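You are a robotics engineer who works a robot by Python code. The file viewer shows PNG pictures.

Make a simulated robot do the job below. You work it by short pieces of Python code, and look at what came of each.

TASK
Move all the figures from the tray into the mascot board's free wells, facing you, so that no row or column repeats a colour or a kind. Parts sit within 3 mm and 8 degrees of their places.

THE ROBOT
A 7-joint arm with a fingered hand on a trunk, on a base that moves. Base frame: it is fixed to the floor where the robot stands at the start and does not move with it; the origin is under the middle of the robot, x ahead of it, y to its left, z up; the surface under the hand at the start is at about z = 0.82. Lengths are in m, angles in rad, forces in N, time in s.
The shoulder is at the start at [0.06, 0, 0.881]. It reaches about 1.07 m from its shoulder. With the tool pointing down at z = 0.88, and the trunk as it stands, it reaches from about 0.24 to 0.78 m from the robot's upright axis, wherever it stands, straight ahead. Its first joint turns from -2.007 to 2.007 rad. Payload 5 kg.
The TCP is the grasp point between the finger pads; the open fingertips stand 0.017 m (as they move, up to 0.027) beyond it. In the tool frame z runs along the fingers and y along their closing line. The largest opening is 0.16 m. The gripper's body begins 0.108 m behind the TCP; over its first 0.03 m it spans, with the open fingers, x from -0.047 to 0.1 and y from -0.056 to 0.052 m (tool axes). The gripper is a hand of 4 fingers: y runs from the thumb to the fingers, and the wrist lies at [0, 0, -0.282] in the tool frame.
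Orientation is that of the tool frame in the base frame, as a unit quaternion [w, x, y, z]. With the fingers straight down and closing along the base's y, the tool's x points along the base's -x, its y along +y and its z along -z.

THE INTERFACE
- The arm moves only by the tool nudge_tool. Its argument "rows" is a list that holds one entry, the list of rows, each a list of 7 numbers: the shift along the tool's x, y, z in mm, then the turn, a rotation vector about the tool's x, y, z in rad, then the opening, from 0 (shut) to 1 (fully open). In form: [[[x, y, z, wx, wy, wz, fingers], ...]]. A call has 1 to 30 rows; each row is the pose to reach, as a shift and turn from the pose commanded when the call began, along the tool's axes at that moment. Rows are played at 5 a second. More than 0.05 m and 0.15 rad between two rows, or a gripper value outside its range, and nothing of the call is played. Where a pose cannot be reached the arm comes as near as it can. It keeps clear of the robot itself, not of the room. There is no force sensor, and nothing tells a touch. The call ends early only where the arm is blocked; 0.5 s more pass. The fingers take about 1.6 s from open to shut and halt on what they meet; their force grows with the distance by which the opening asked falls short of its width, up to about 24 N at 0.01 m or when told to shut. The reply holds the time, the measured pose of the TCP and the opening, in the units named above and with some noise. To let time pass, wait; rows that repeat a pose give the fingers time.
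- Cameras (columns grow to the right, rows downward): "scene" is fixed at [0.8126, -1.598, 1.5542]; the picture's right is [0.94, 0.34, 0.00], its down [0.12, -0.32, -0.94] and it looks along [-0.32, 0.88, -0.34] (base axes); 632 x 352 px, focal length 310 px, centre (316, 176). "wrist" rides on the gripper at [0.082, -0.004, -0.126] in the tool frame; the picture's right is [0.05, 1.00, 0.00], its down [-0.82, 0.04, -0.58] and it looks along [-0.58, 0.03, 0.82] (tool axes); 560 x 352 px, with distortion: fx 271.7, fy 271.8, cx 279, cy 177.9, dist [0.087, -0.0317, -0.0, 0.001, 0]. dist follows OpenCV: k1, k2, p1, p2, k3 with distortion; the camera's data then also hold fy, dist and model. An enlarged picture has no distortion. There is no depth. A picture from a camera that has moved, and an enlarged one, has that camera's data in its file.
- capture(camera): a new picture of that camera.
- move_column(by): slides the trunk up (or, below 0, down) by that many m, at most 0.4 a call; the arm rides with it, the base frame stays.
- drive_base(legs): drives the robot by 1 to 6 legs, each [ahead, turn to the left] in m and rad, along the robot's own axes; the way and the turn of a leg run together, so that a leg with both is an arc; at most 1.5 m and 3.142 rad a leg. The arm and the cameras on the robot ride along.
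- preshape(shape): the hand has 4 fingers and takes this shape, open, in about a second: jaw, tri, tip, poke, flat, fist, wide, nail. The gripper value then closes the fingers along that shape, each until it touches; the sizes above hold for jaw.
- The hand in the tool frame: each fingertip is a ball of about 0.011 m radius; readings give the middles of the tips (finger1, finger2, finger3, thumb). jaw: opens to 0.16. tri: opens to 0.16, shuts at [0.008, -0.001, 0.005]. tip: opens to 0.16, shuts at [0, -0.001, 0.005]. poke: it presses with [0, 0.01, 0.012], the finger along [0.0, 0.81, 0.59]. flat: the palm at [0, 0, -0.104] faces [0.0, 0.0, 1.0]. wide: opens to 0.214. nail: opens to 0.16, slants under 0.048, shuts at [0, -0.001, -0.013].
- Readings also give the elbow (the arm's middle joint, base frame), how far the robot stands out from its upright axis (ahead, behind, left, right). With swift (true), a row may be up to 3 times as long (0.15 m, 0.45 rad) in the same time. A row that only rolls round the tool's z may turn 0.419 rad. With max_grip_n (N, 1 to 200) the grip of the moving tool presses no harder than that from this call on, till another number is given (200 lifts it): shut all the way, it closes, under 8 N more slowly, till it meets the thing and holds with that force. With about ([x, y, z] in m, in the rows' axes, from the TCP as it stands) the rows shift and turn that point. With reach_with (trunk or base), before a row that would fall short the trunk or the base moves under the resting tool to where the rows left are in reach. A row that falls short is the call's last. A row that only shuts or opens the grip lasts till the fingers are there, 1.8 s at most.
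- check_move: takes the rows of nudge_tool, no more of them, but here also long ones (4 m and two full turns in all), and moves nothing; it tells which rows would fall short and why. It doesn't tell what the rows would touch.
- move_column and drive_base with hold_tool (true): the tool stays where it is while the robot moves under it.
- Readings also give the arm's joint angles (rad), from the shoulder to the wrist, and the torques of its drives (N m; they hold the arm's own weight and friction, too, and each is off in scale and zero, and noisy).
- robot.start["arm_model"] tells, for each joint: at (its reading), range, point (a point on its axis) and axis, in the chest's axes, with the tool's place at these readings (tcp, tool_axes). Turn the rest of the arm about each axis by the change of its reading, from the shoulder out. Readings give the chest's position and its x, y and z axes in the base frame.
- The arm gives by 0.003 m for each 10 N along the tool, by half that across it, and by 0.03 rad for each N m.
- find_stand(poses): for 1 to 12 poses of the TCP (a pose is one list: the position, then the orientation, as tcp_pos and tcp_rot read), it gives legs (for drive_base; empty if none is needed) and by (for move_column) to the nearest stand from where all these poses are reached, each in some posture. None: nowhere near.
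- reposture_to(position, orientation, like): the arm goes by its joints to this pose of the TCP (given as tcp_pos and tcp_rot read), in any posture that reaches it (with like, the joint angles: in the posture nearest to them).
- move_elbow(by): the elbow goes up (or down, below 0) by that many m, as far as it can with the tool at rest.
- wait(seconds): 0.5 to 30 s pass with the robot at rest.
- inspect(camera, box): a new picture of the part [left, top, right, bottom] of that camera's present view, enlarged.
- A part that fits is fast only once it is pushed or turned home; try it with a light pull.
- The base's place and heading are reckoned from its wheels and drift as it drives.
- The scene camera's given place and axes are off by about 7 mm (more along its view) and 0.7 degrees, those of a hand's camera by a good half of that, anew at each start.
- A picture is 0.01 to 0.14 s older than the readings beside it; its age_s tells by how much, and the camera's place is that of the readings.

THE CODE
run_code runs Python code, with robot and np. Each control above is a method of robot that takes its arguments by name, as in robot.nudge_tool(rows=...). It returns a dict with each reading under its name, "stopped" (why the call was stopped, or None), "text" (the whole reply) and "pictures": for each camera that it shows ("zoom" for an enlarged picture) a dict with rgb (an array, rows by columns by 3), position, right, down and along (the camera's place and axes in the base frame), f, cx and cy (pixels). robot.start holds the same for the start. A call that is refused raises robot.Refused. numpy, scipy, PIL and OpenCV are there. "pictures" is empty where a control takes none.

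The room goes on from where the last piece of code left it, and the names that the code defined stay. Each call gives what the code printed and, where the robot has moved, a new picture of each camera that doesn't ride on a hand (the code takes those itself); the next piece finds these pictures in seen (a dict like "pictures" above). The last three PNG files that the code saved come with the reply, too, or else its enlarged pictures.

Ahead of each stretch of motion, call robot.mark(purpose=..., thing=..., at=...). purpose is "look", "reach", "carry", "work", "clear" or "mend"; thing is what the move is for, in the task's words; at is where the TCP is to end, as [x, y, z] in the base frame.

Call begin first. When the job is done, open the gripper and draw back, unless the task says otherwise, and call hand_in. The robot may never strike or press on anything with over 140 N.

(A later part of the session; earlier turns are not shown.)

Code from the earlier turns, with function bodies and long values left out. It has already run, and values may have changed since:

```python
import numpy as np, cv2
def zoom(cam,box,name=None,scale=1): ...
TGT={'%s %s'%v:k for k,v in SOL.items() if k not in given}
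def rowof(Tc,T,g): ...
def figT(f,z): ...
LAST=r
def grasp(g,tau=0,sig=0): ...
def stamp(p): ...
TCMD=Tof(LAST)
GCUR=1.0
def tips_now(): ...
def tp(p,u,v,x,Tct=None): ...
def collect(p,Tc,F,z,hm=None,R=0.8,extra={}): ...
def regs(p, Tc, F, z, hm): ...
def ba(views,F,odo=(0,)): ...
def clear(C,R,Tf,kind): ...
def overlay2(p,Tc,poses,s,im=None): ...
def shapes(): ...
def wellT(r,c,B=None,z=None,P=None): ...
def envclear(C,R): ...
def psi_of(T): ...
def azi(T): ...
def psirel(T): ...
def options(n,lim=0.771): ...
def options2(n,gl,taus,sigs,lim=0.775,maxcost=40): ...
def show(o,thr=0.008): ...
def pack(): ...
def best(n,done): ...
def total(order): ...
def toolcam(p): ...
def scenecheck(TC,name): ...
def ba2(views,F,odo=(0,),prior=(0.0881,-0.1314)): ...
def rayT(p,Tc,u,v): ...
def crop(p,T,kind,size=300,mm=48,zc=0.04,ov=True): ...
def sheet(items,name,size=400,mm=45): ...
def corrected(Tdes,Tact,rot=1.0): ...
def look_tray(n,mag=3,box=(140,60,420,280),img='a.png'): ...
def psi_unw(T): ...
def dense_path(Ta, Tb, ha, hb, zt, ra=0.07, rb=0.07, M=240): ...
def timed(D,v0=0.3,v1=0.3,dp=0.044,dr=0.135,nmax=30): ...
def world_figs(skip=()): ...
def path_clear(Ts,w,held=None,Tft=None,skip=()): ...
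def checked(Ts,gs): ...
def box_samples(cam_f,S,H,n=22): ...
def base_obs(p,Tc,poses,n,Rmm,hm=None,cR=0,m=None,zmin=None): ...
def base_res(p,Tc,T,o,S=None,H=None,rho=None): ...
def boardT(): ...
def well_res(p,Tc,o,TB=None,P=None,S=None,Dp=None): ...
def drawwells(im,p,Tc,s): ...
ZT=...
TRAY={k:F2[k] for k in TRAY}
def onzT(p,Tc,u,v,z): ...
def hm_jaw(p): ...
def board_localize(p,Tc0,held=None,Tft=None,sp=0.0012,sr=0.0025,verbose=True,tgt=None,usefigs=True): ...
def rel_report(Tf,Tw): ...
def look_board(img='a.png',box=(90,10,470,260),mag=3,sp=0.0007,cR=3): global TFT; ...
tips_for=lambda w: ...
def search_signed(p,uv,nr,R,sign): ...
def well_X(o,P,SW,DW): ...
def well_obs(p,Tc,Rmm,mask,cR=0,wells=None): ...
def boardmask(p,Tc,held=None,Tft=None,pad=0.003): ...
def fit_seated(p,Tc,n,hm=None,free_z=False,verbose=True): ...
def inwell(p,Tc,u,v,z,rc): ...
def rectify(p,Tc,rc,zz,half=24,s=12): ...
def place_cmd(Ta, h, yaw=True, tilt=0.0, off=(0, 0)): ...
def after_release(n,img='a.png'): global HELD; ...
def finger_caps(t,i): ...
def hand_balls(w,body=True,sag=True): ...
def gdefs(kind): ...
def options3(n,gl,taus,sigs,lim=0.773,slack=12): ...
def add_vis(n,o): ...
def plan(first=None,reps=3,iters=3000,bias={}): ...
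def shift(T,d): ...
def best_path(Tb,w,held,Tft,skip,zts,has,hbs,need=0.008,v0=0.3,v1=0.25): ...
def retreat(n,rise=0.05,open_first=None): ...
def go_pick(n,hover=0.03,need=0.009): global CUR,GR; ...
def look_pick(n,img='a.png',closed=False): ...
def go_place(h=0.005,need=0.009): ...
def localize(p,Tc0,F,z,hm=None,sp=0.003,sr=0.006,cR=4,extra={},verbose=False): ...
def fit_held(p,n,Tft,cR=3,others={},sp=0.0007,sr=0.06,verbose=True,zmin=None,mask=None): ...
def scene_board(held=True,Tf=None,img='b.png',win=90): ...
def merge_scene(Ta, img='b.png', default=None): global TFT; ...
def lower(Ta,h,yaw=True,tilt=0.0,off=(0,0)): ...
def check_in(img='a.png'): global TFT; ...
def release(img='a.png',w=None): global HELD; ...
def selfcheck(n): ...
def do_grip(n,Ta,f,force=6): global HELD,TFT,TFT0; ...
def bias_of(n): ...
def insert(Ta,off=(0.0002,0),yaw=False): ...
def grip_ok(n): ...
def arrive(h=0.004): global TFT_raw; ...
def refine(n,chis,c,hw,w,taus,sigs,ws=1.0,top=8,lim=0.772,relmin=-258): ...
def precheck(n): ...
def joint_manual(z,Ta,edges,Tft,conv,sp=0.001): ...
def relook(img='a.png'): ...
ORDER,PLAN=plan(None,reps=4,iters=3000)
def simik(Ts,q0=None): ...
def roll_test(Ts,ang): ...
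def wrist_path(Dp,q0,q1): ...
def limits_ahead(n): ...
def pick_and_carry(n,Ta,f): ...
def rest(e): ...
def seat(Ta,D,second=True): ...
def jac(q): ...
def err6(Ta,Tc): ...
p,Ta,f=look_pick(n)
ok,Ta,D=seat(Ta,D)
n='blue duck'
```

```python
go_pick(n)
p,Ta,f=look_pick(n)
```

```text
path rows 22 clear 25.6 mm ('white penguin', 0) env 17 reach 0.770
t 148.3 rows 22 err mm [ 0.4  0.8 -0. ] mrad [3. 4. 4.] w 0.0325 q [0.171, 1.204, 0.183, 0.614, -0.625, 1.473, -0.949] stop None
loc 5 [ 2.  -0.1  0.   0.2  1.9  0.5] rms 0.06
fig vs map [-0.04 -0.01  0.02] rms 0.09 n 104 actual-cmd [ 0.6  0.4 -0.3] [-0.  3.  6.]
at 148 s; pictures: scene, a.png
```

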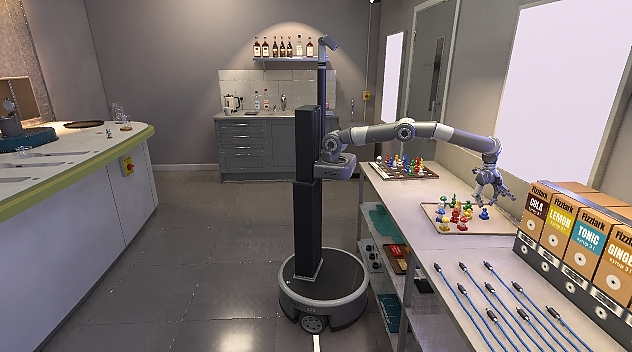

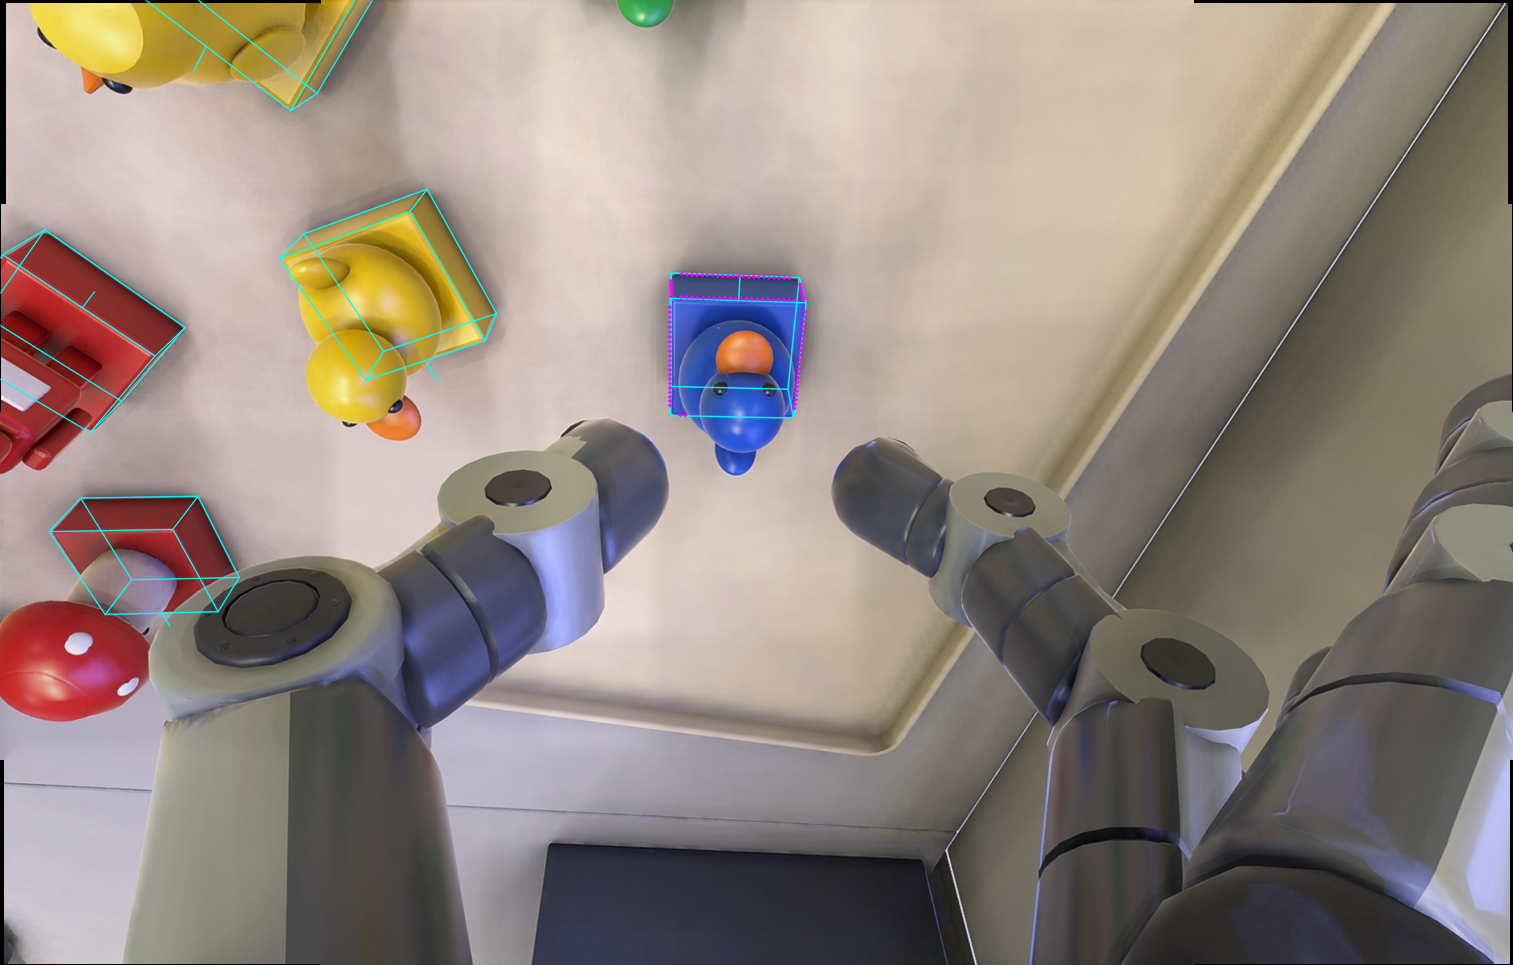

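```python
p,Ta,D=pick_and_carry(n,Ta,f)
```

```text
t 150.6 rows 5 err mm [ 0.5  0.6 -1.1] mrad [4. 4. 7.] w 0.0145 q [0.173, 1.236, 0.185, 0.628, -0.611, 1.415, -0.923] stop None
tips [[0.0298, 0.1086, -0.0015], [0.0003, 0.0182, 0.0064], [-0.0302, 0.1106, -0.0036], [-0.0002, -0.021, 0.0045]]
loc 4 [ 1.9 -0.2  0.2 -0.2  1.7  0.2] rms 0.10
fig vs map [-0.33 -0.17  0.16] rms 0.05 n 83 actual-cmd [ 1.1  0.2 -0.1] [1. 2. 9.]
pinch point in tool [ 0.49 -1.14  4.95]
held shift mm [-0.02  0.18 -0.31] turn deg [0.3 0.2 0.1] base moved [ 0.17 -0.09 -0.33] rms 0.02 n 83
grip: off [ 0.5 -0.5 -0.2] turned 0.5 width 0.0145
path rows 25 clear 16.3 mm ('white mushroom', 24) env 17 reach 0.769
t 156.1 rows 25 err mm [-0.6  0.3  0.8] mrad [ 7.  3. -1.] w 0.0141 q [-0.557, 0.651, 0.646, 1.874, -0.787, 0.803, -0.661] stop None
tips [[0.0303, 0.0969, 0.0042], [-0.0001, 0.0178, 0.0071], [-0.0301, 0.0971, 0.0043], [-0.0002, -0.021, 0.0045]]
held shift mm [-0.25 -0.14 -1.43] turn deg [-0.2  1.4  0. ] base moved [ 0.86 -0.01 -1.41] rms 0.08 n 80
board loc [ 0.9  2.1 -0.5  0.7 -2.  -1.2] pts 369 wells 16 figs 8 rms 0.04 target pts 24 res 0.04
actual-cmd [-0.29  1.58  3.75] [ 5. -1. -3.]
base vs well: xy [ 0.59 -1.08] above floor 12.9 tilt [-0.4 -1.2] yaw -0.1 play left -0.38
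scene wells rms 0.08 n 162
scene: right/up 0.76 -0.94  along ray 1.20 (sd 0.39, n 99) used 0.75
base vs well: xy [ 0.2  -1.14] above floor 12.2 tilt [-0.4 -1.2] yaw -0.1 play left -0.44
at 156 s; pictures: scene, c.png, a.png, b.png
```

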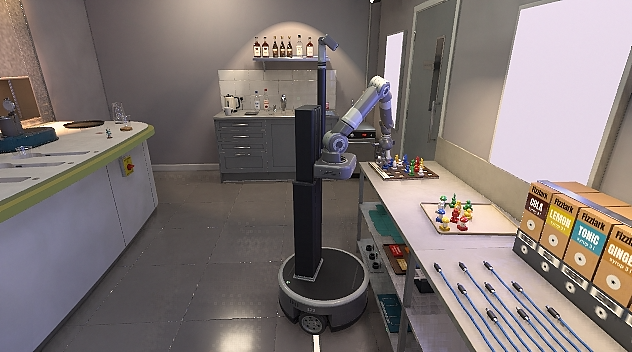

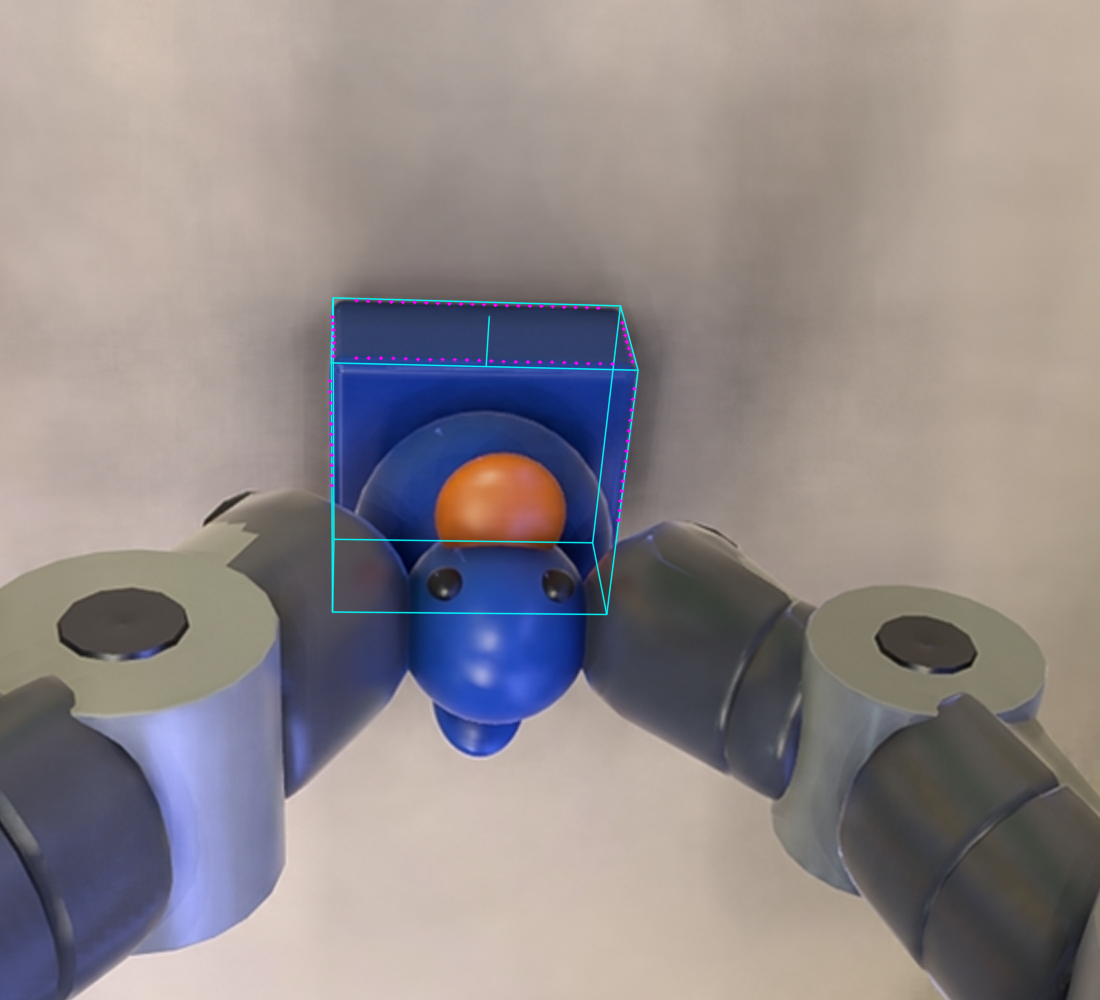

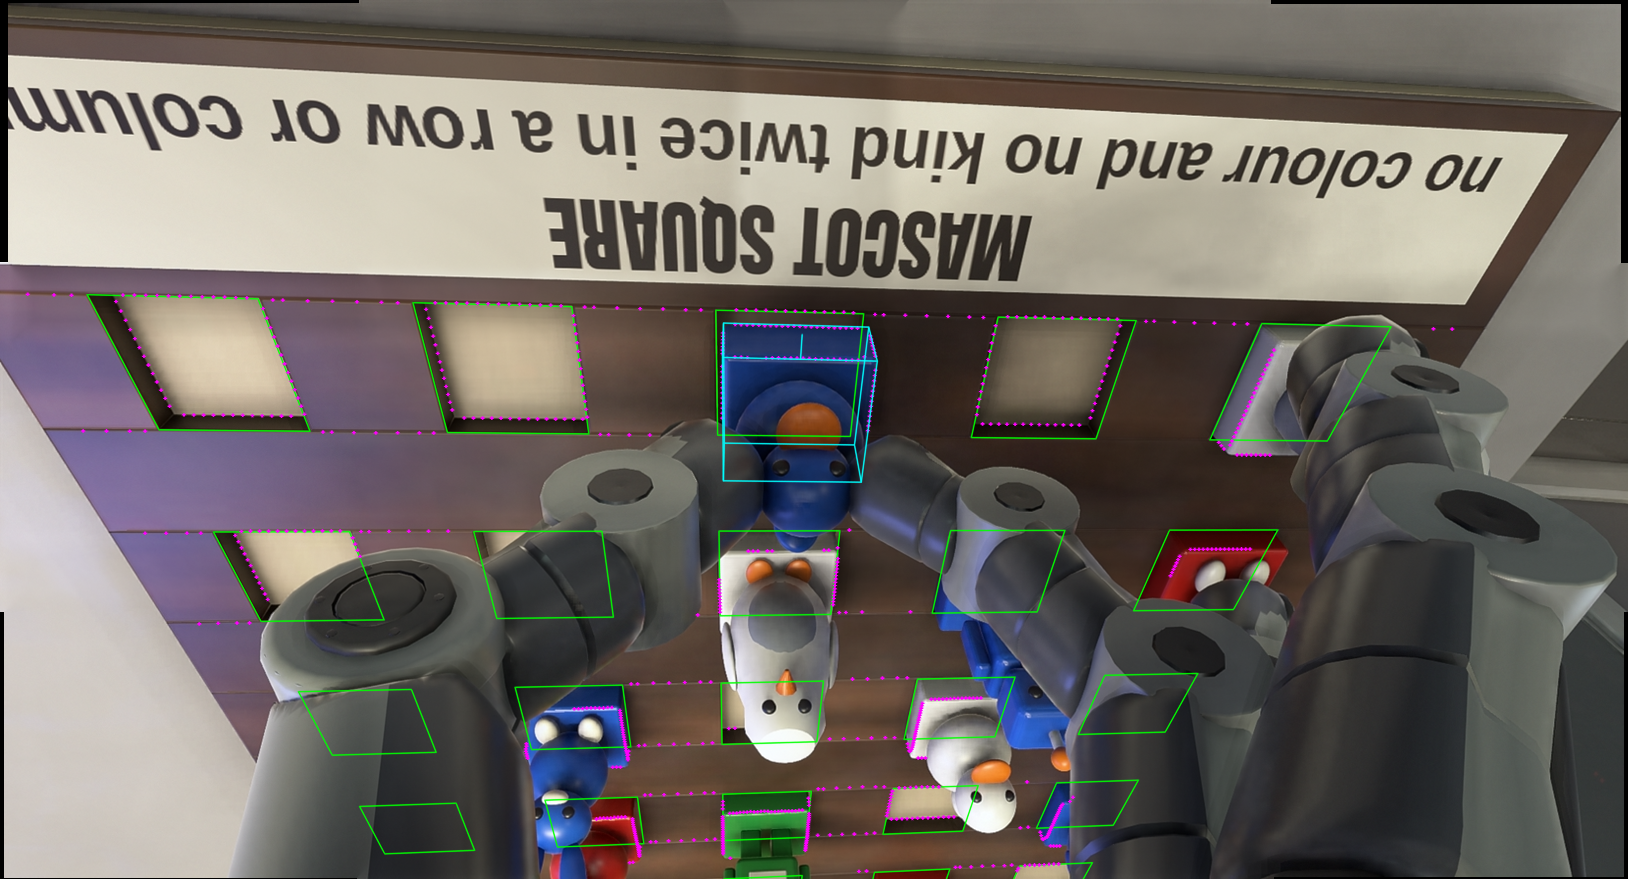

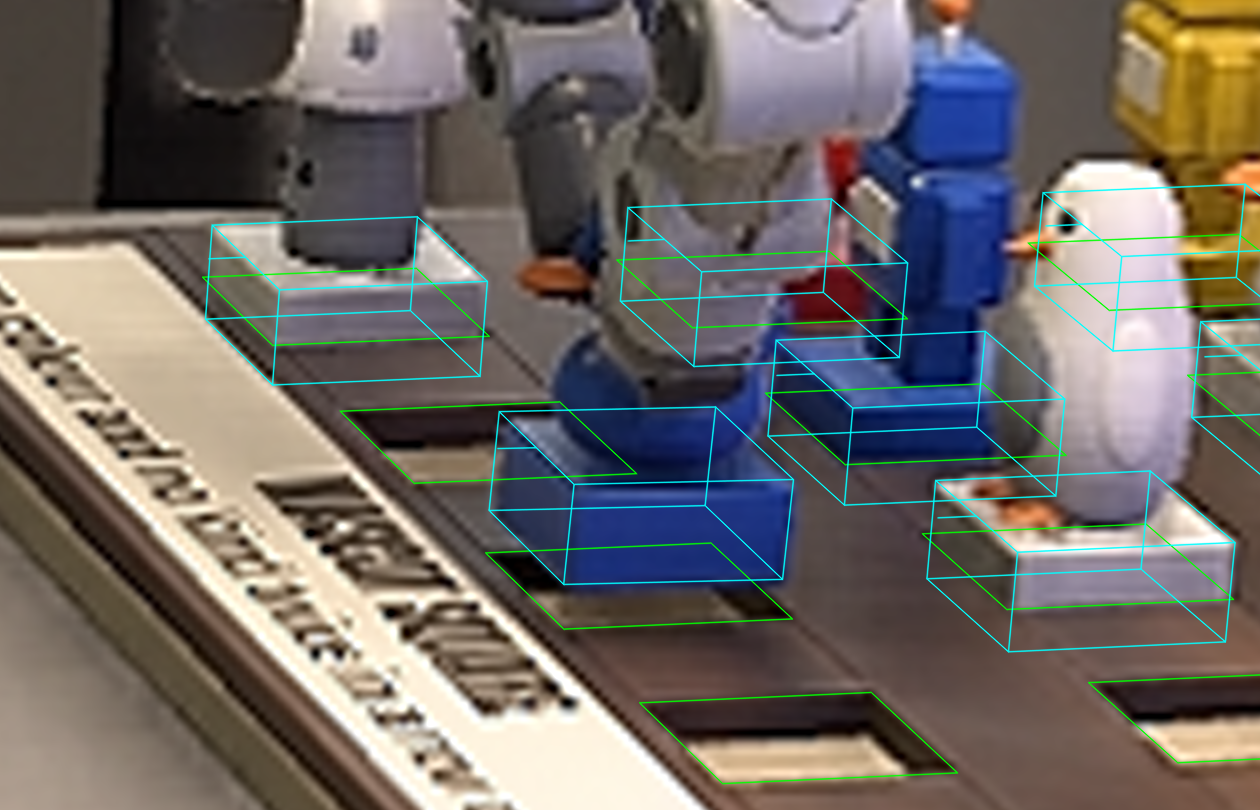

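```python
ok,Ta,D=seat(Ta,D)
```

```text
t 157.0 rows 3 err mm [-1.8  0.9  1.1] mrad [4. 4. 3.] w 0.0141 q [-0.559, 0.658, 0.642, 1.878, -0.791, 0.794, -0.663] stop None
board loc [ 1.5  1.8 -1.  -0.7 -0.4 -1. ] pts 350 wells 14 figs 9 rms 0.04 target pts 24 res 0.03
actual-cmd [-0.13  1.45  3.18]
pinch check: moved [-0.05 -0.04  0.11]
base vs well: xy [ 0.01 -0.28] above floor 7.7 tilt [-0.4 -1.2] yaw 0.4 play left 0.34
t 158.1 rows 4 err mm [-1.4 -0.3  1.9] mrad [4. 4. 3.] w 0.0142 q [-0.564, 0.668, 0.634, 1.881, -0.798, 0.777, -0.651] stop None
board loc [ 1.2  2.  -1.2 -1.4  0.1 -1.1] pts 326 wells 15 figs 7 rms 0.05 
if it has not moved in the pinch: base vs well: xy [-0.13  0.06] above floor 0.8 tilt [-0.4 -1.2] yaw 0.4 play left 0.49
held shift mm [-0.13  0.25 -0.69] turn deg [ 0.4  0.8 -0.3] base moved [ 0.45 -0.06 -0.72] rms 0.06 n 51
base vs well: xy [0.37 0.18] above floor 1.5 tilt [-0.  -1.9] yaw 0.7 play left 0.17
seated tilt 1.9
at 158 s; pictures: scene, c.png, a.png
```

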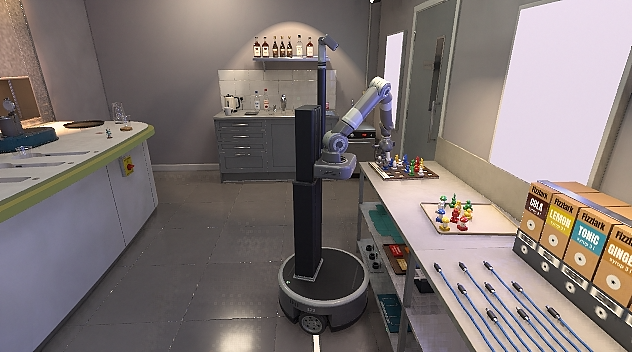

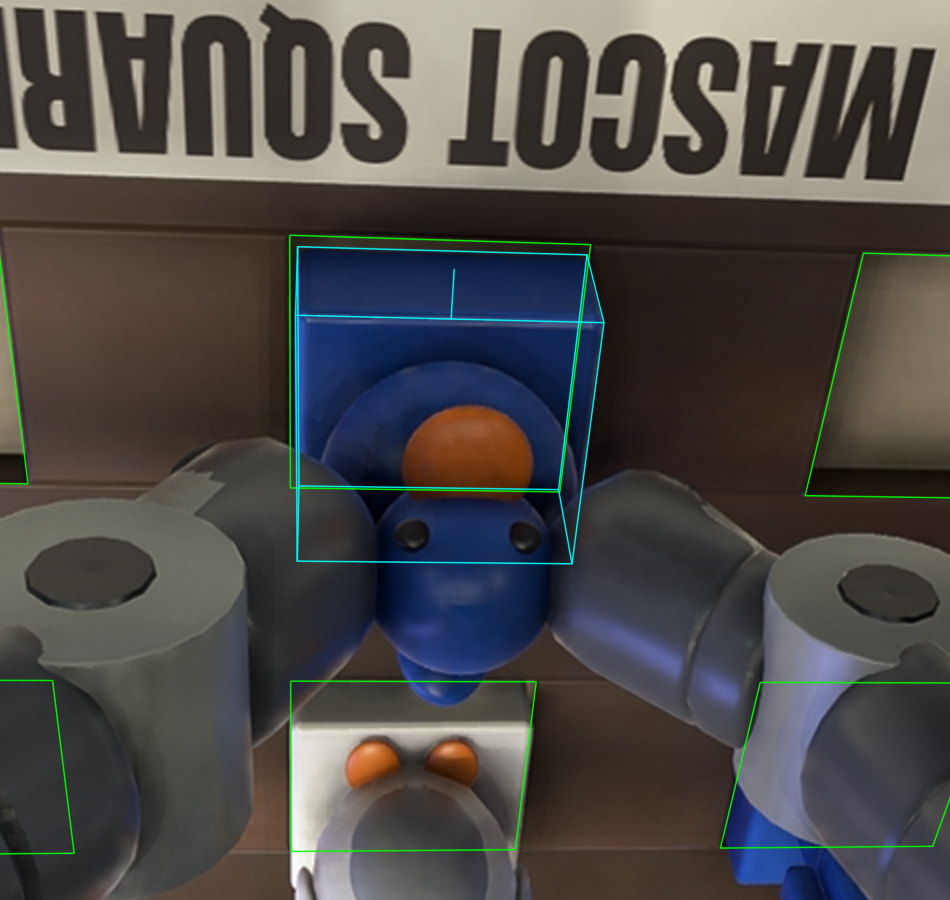

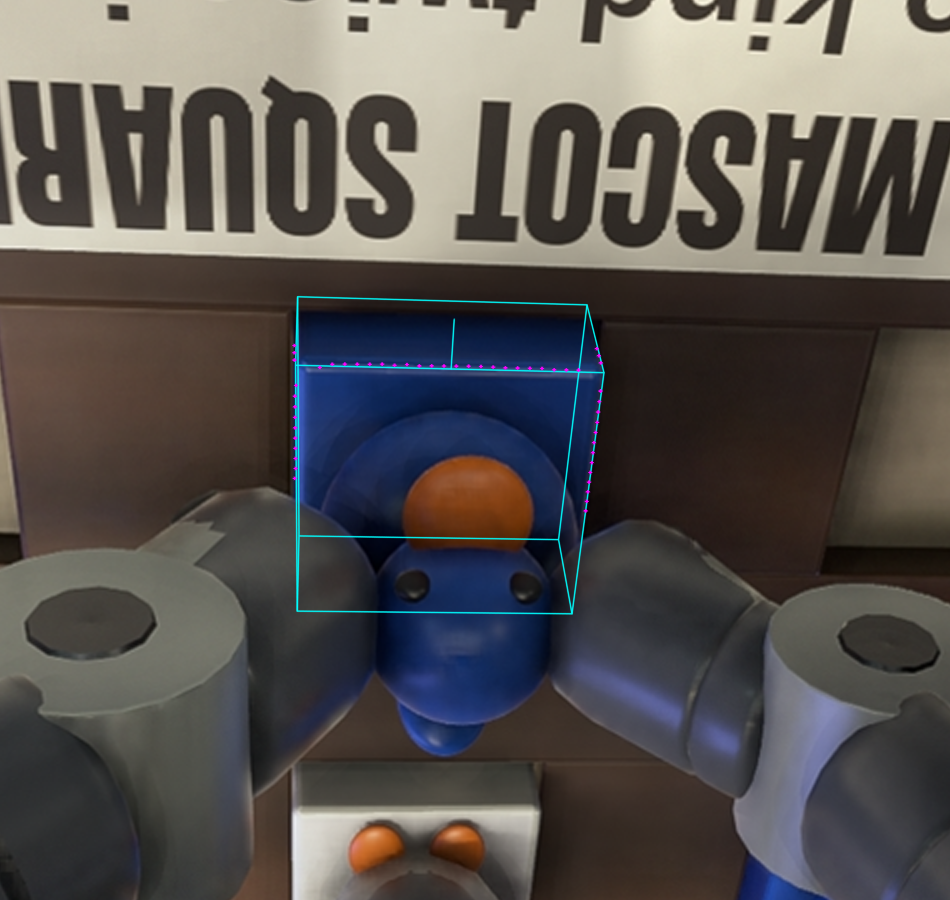

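```python
p=release('c.png')
n='red mushroom'
print(PLAN[n])
print(limits_ahead(n))
print(precheck(n))
```

```text
t 160.1 rows 4 err mm [-3.  -2.1  2.8] mrad [7. 3. 3.] w 0.031 q [-0.525, 0.6, 0.682, 1.876, -0.756, 0.855, -0.719] stop None
board loc [ 1.7  1.6  0.4 -3.7 -1.4 -2.2] pts 478 wells 20 figs 9 rms 0.04 
blue duck in well: xy [0.53 0.71] z 2.03 yaw -0.1 n 74 rms 0.04
blue duck in well: xy [-0.5   0.58] z 0.00 yaw 0.2 n 74 rms 0.24
{'g': (45, (0, 0, 46), 17.1, 45, 0), 'tau': 4, 'sig': 0, 'cost': 1.4, 'ca': array([1.    , 0.1081, 0.0389, 0.0375, 0.1352, 0.0946, 1.    , 0.0041, 0.0374, 0.0506, 1.    , 1.    , 1.    , 1.    , 1.    , 1.    , 1.    , 0.0286]), 'cb': array([0.002 , 0.1134, 1.    , 1.    , 0.0084, 0.011 , 1.    , 0.0188, 0.0291, 0.0711, 0.0429, 1.    , 0.0965, 0.0832, 0.0231, 0.0218, 0.0412, 0.0265]), 'fx': np.float64(0.022515544212057703), 'own': np.float64(0.005937026828496679), 'pa': np.float64(-87.9711467803833), 'pb': np.float64(-254.7096705356995), 'dA': np.float64(0.7099458321595699), 'dB': np.float64(0.6746660487372107), 'ya': np.float64(-1.7629099538660036), 'yb': np.float64(-3.4321567270851725), 'vb': array([0, 0, 0, 0, 0, 0, 0, 0, 0, 0, 0, 0, 0, 0, 0, 0, 0, 0]), 'vf': 0}
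joints ahead: q5 -0.75..-0.16 q6 0.82..1.40 q7 -0.76..2.46
True
would fall short: row 22, 23, 24, 25, 26, 27, 28, 29 (row 22: joint 7 at its end (1 is at the shoulder); short by 0.016 m and 1.501 rad; another posture of the arm reaches the last pose; with reach_with the robot looks for a place from which the rows are in reach)
fingertips at the last pose, as now bent (base frame): [[0.656, 0.472, 0.897], [0.652, 0.571, 0.88], [0.598, 0.488, 0.901], [0.669, 0.624, 0.883]]
whole way in reach: False
False
at 160 s; pictures: scene, c.png
```

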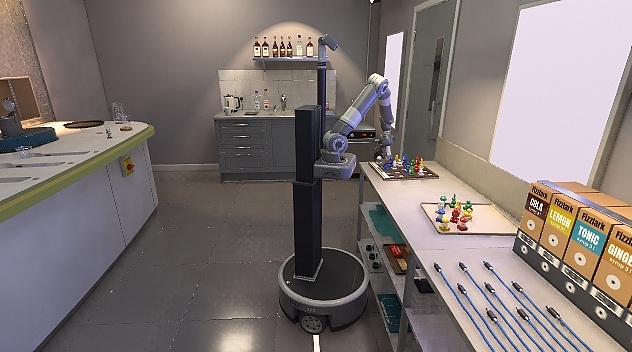

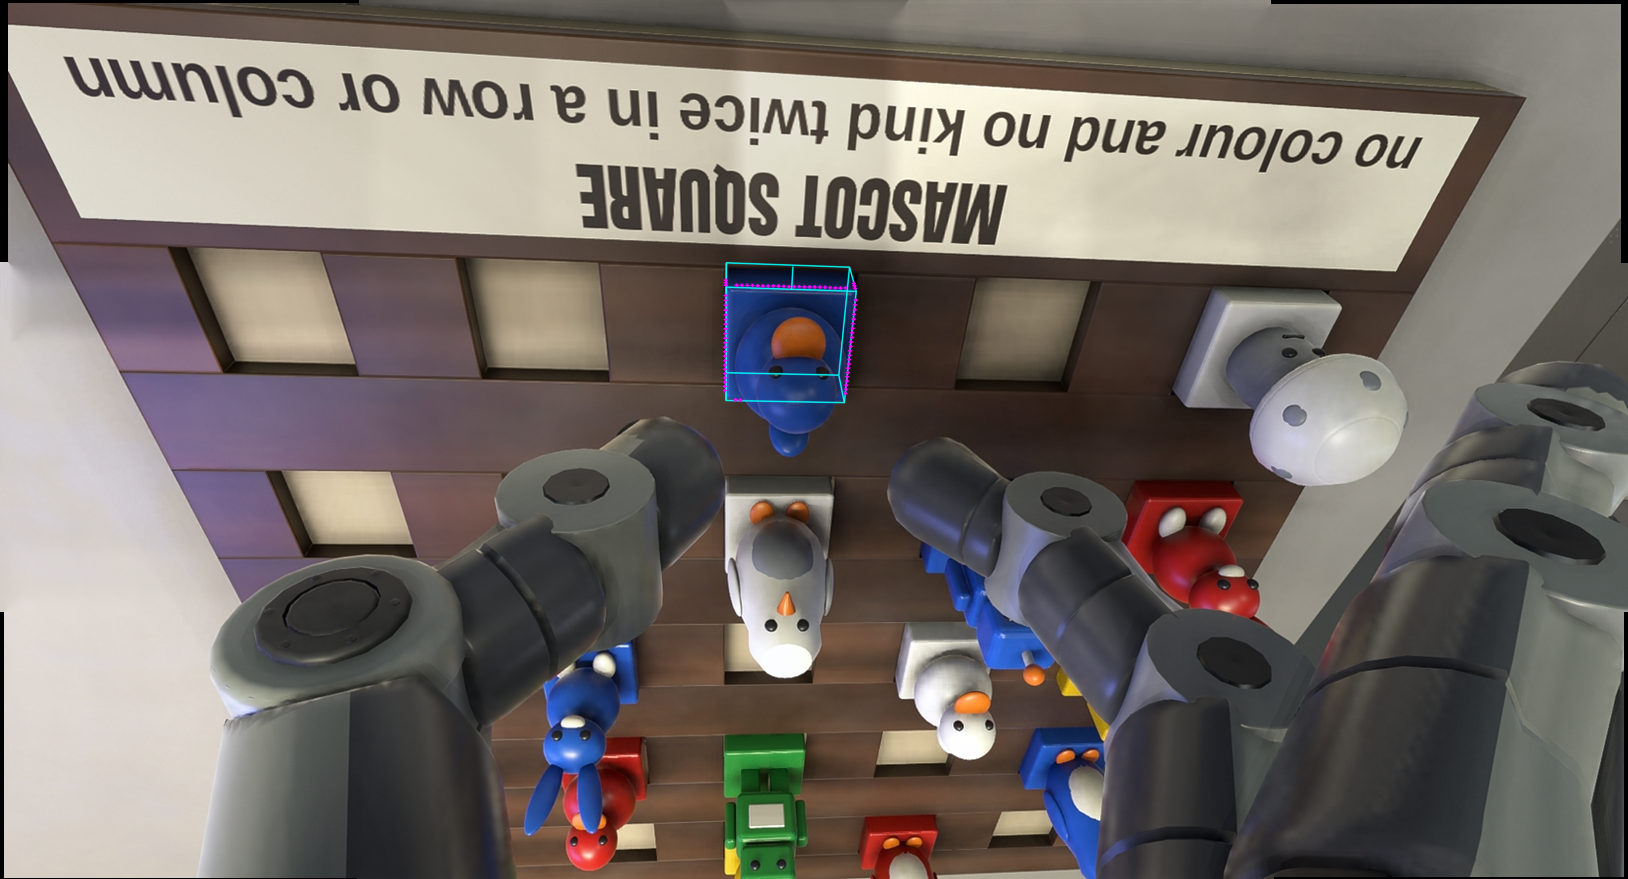

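```python
import dis
o=PLAN[n];G=grasp(o['g'],o['tau'],o['sig']);A=figT(TRAY[n],ZT)@G;B=wellT(*TGT[n])@G
print('psi_unw',psi_unw(TCMD),psi_unw(A),psi_unw(B),'q',LAST['joint angles'])
D1=dense_path(TCMD,A,0.015,0.05,max(0.965,TCMD[2,3]));D2=dense_path(A,B,0.05,0.06,A[2,3]+0.105)
Ts=[D1[int(i)] for i in np.linspace(0,len(D1)-1,14)[1:]]+[D2[int(i)] for i in np.linspace(0,len(D2)-1,17)[1:]]
Q=simik(Ts)
for i,(T,q) in enumerate(zip(Ts,Q)): print(i+1,np.round(T[:3,3],3),round(psi_unw(T),2),np.round(rowof(TCMD,T,0.2)[3:6],2) if False else '',np.round(q,2))
import inspect
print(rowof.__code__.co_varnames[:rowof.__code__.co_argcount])
```

```text
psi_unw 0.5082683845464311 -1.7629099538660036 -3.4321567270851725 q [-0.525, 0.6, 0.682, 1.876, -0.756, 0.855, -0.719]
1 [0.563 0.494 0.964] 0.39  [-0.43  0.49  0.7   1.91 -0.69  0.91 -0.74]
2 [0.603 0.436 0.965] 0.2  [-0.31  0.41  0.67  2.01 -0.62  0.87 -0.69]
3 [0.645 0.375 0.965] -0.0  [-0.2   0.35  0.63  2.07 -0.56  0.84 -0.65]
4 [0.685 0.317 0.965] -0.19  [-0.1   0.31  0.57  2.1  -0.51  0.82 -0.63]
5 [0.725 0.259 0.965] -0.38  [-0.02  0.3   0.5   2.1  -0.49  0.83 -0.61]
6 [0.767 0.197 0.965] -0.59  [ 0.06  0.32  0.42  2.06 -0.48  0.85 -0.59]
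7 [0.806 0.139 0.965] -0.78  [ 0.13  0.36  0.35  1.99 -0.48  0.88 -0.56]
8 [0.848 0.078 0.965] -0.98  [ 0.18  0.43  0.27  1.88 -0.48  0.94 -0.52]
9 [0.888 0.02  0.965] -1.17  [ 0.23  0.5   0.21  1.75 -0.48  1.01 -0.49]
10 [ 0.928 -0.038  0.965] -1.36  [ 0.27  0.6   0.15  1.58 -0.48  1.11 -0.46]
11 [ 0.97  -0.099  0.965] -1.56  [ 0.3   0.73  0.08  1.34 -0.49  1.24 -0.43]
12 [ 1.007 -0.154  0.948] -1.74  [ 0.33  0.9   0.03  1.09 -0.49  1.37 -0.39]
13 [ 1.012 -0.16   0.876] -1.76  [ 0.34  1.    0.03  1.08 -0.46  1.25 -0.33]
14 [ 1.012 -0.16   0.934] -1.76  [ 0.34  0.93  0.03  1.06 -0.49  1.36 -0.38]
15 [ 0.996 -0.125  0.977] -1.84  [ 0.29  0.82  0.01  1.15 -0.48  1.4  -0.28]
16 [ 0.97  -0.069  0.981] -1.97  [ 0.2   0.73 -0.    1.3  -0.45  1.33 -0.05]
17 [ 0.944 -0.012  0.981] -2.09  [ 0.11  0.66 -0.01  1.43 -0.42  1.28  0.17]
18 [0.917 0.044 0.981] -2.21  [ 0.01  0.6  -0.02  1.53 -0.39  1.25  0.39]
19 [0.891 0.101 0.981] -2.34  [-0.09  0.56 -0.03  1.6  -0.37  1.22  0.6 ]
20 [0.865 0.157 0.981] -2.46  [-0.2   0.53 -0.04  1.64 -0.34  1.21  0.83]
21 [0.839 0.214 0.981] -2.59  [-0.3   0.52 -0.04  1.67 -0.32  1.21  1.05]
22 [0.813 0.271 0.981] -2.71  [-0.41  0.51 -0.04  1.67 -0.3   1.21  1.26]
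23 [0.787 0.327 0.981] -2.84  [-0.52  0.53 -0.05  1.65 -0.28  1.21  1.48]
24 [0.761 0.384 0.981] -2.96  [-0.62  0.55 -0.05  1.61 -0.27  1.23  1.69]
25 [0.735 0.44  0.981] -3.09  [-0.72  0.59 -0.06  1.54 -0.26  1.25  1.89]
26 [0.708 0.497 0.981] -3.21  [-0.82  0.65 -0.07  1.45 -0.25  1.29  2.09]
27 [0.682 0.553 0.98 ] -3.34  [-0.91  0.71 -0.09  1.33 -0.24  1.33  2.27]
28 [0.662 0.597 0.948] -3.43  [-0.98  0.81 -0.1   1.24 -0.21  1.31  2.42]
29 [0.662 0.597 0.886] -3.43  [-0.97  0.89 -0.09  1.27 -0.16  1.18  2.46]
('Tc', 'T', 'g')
at 160 s; pictures: none, as the robot has not moved
```

```python
def precheck(n):
    o=PLAN[n];G=grasp(o['g'],o['tau'],o['sig']);A=figT(TRAY[n],ZT)@G;B=wellT(*TGT[n])@G
    D1=dense_path(TCMD,A,0.015,0.05,max(0.965,TCMD[2,3]));D2=dense_path(A,B,0.05,0.06,A[2,3]+0.105)
    Ts=[D1[int(i)] for i in np.linspace(0,len(D1)-1,14)[1:]]+[D2[int(i)] for i in np.linspace(0,len(D2)-1,17)[1:]]
    rows=[list(rowof(TCMD,T,GCUR)) for T in Ts];prev=np.zeros(3)
    for r in rows:
        rv=np.array(r[3:6]);th=np.linalg.norm(rv)
        if th>1e-6:
            alt=rv*(th-2*np.pi)/th
            if np.linalg.norm(alt-prev)<np.linalg.norm(rv-prev): rv=alt
        r[3:6]=[float(x) for x in rv];prev=rv
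    t=robot.check_move(rows=[rows])['text'];ok='every row is in reach' in t
    if not ok: print(t)
    print('whole way in reach:',ok);return ok
if precheck(n):
    go_pick(n)
    p,Ta,f=look_pick(n)
```

```text
whole way in reach: True
path rows 24 clear 31.3 mm ('blue duck', 0) env 82 reach 0.714
t 165.4 rows 24 err mm [-1.1 -1.5  0.1] mrad [5. 1. 4.] w 0.0419 q [0.344, 0.967, 0.026, 1.063, -0.466, 1.314, -0.367] stop None
loc 4 [ 0.6  0.8  0.3 -0.9 -0.3  0.1] rms 0.05
fig vs map [ 0.06 -0.03 -0.34] rms 0.03 n 111 actual-cmd [ 0.6 -2.5  0.4] [2. 3. 3.]
at 165 s; pictures: scene, a.png
```

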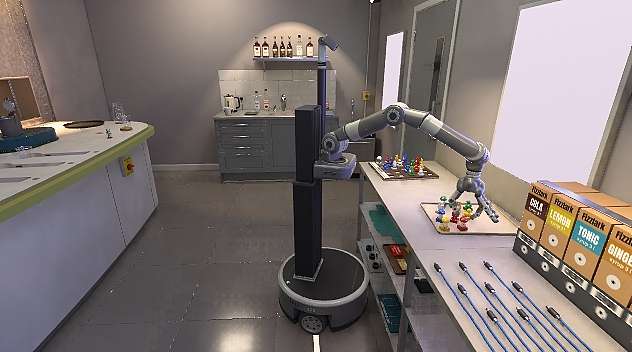

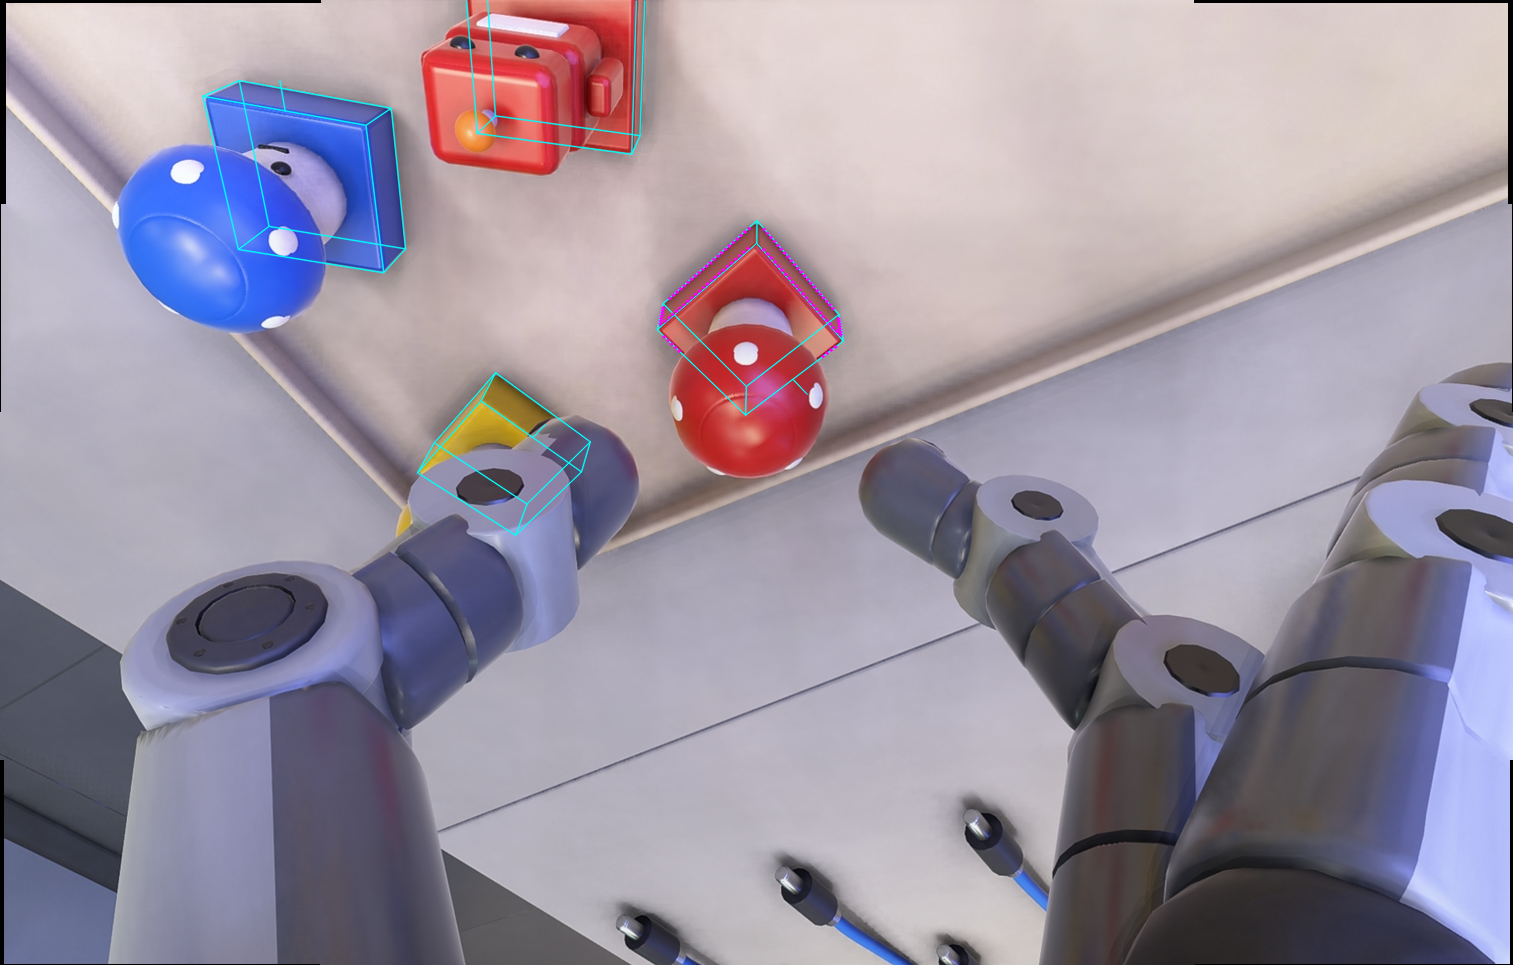

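```python
zoom('scene',[430,195,490,240],'b.png',2)
```

```text
at 165 s; pictures: b.png
```

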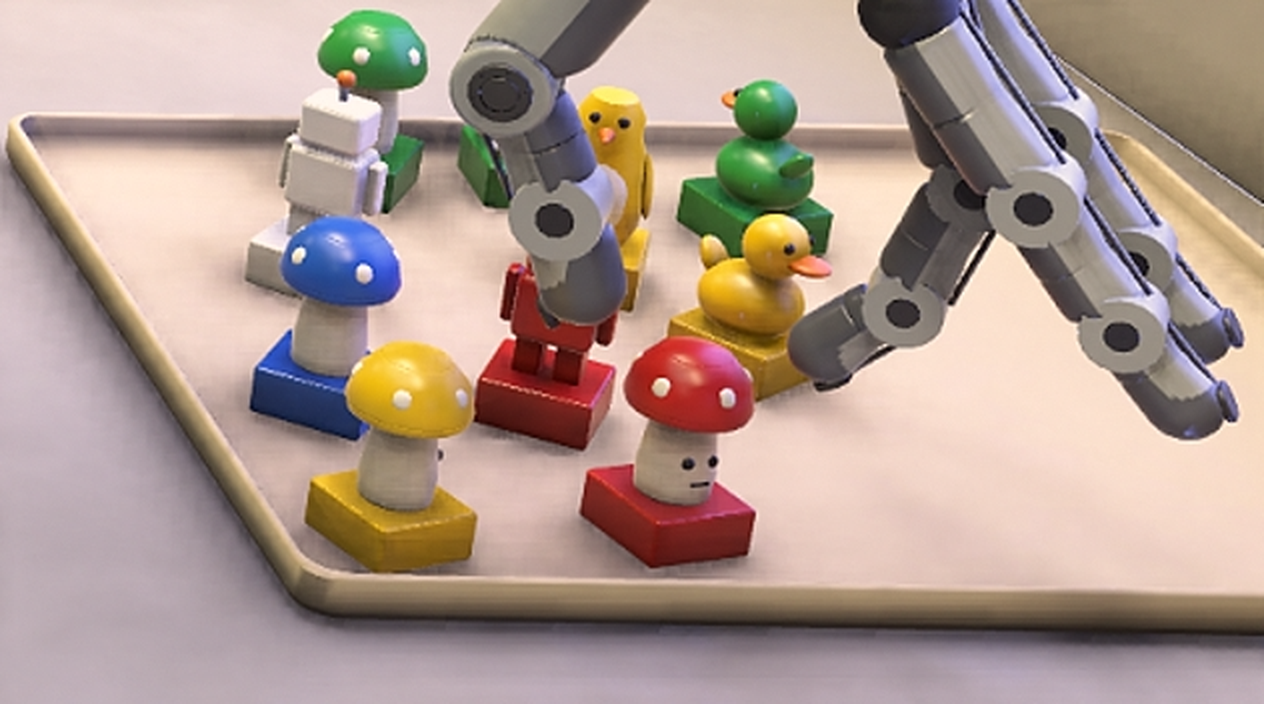

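```python
p=do_grip(n,Ta,f);print(grip_ok(n))
zoom('scene',[440,200,490,237],'a.png',2)
```

```text
t 167.9 rows 5 err mm [-0.8 -0.9  0.4] mrad [-2.  2.  4.] w 0.0295 q [0.333, 1.0, 0.023, 1.082, -0.452, 1.246, -0.319] stop None
tips [[0.0303, 0.1095, -0.0029], [0.0003, 0.025, 0.0072], [-0.0298, 0.1117, -0.005], [-0.0002, -0.0281, 0.0044]]
fig vs map [ 0.15 -0.09 -0.62] rms 0.04 n 115 actual-cmd [ 0.5 -1.6 -1. ] [-3.  3.  2.]
pinch point in tool [-1.01 -0.18  3.47]
held shift mm [-0.22 -0.5  -0.04] turn deg [-0.7  0.4 -0.2] base moved [ 0.07  0.07 -0.07] rms 0.02 n 115
grip: off [-1.2 -0.2 -1.4] turned 1.0 width 0.0295
True
at 168 s; pictures: scene, b.png, a.png
```

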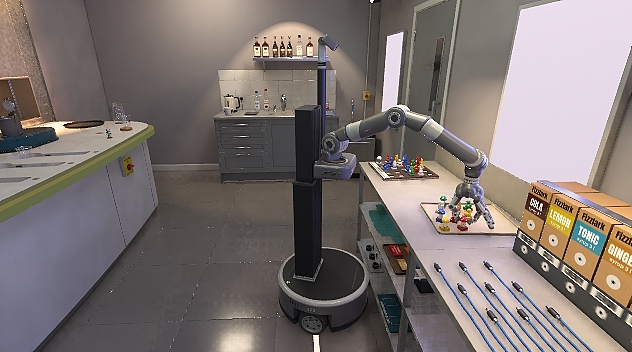

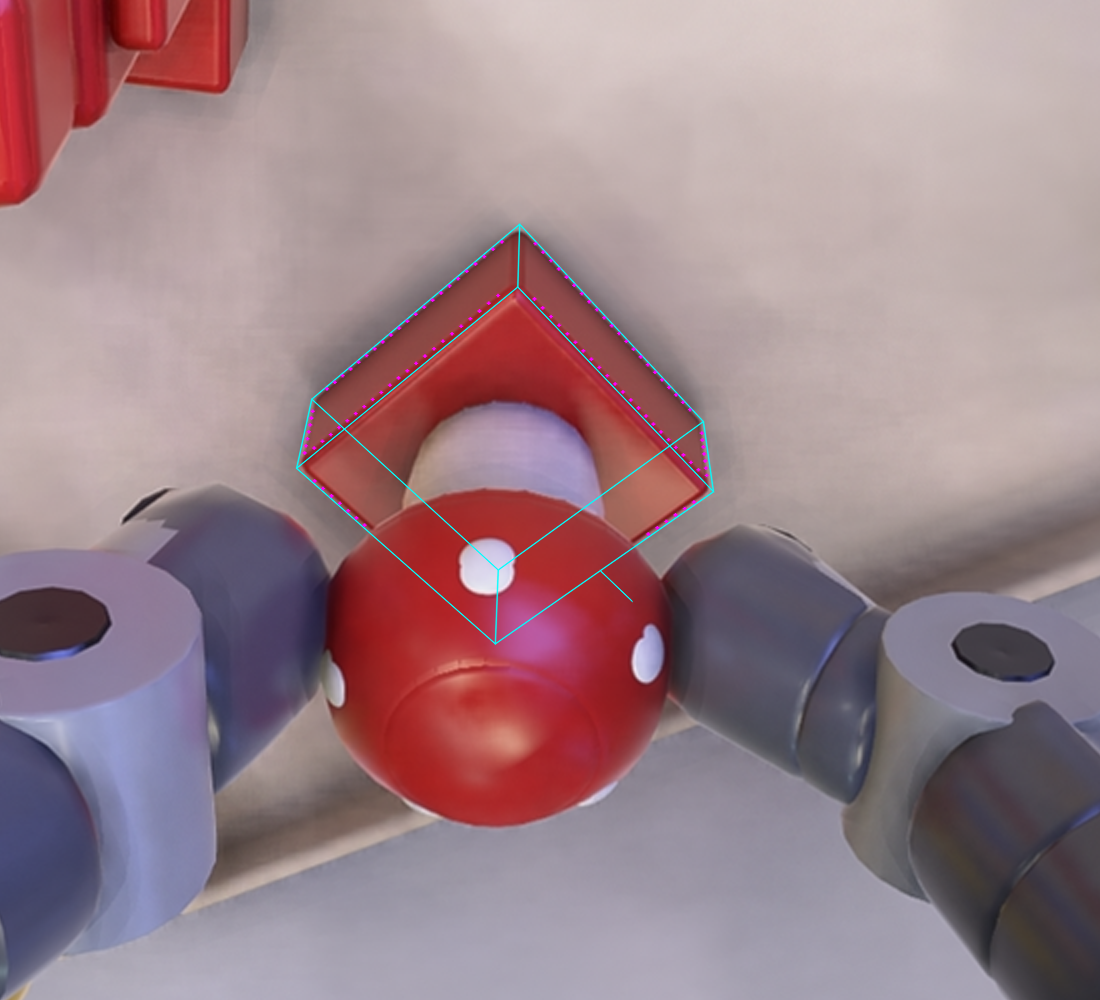

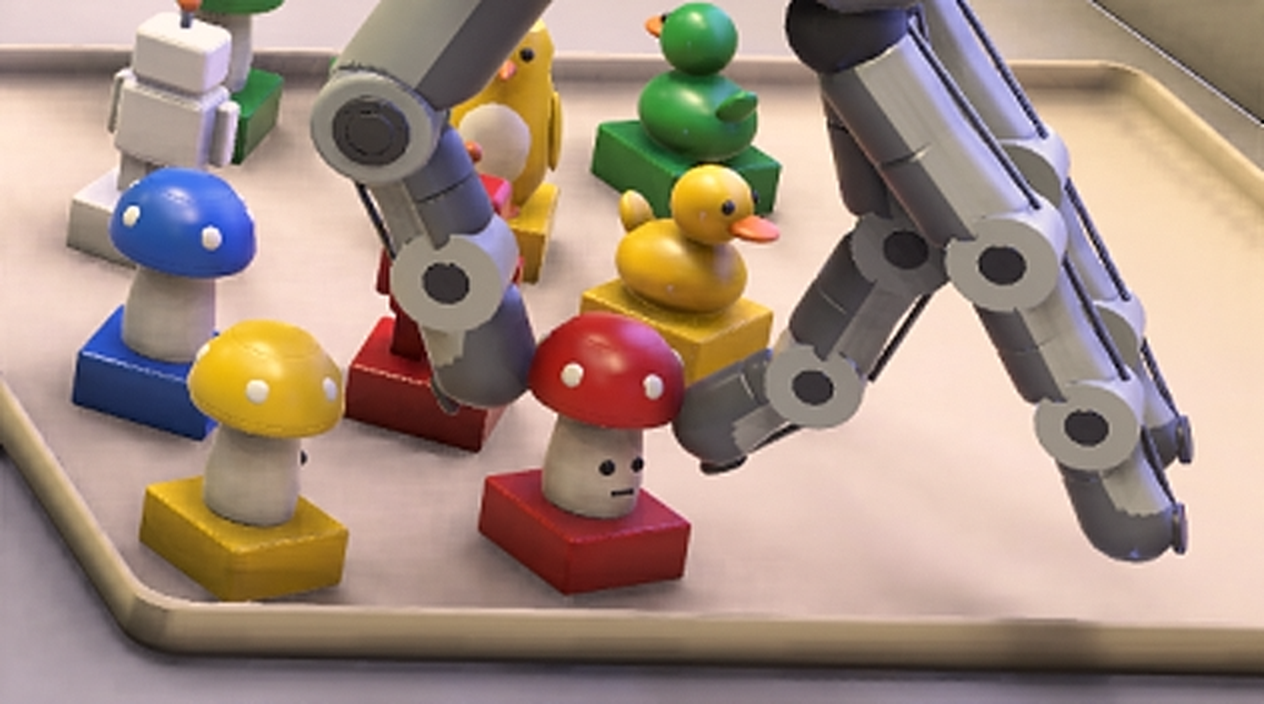

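```python
p,Ta,D=arrive()
```

```text
path rows 26 clear 13.9 mm ('blue rabbit', 21) env 85 reach 0.713
t 173.6 rows 26 err mm [-2.3 -1.5 -0.3] mrad [2. 5. 5.] w 0.0295 q [-0.963, 0.864, -0.094, 1.299, -0.133, 1.173, 2.429] stop None
tips [[0.0299, 0.0962, 0.0041], [0.0007, 0.0247, 0.0061], [-0.03, 0.0941, 0.0049], [-0.0002, -0.0281, 0.0044]]
held shift mm [ 0.13 -0.11 -0.28] turn deg [-0.8  0.5 -0. ] base moved [ 0.49  0.55 -0.32] rms 0.04 n 114
board loc [-1.6 -1.2 -2.5  1.5  4.7 -1.1] pts 335 wells 17 figs 7 rms 0.05 target pts 27 res 0.15
actual-cmd [-2.19 -1.43  1.28] [1. 8. 7.]
base vs well: xy [3.26 1.24] above floor 9.3 tilt [ 0.6 -0.6] yaw 0.5 play left -2.67
scene wells rms 0.08 n 147
scene: right/up 0.21 0.46  along ray -0.52 (sd 0.40, n 27) used -0.27
base vs well: xy [3.15 1.34] above floor 9.6 tilt [ 0.6 -0.6] yaw 0.5 play left -2.57
at 174 s; pictures: scene, a.png, b.png
```

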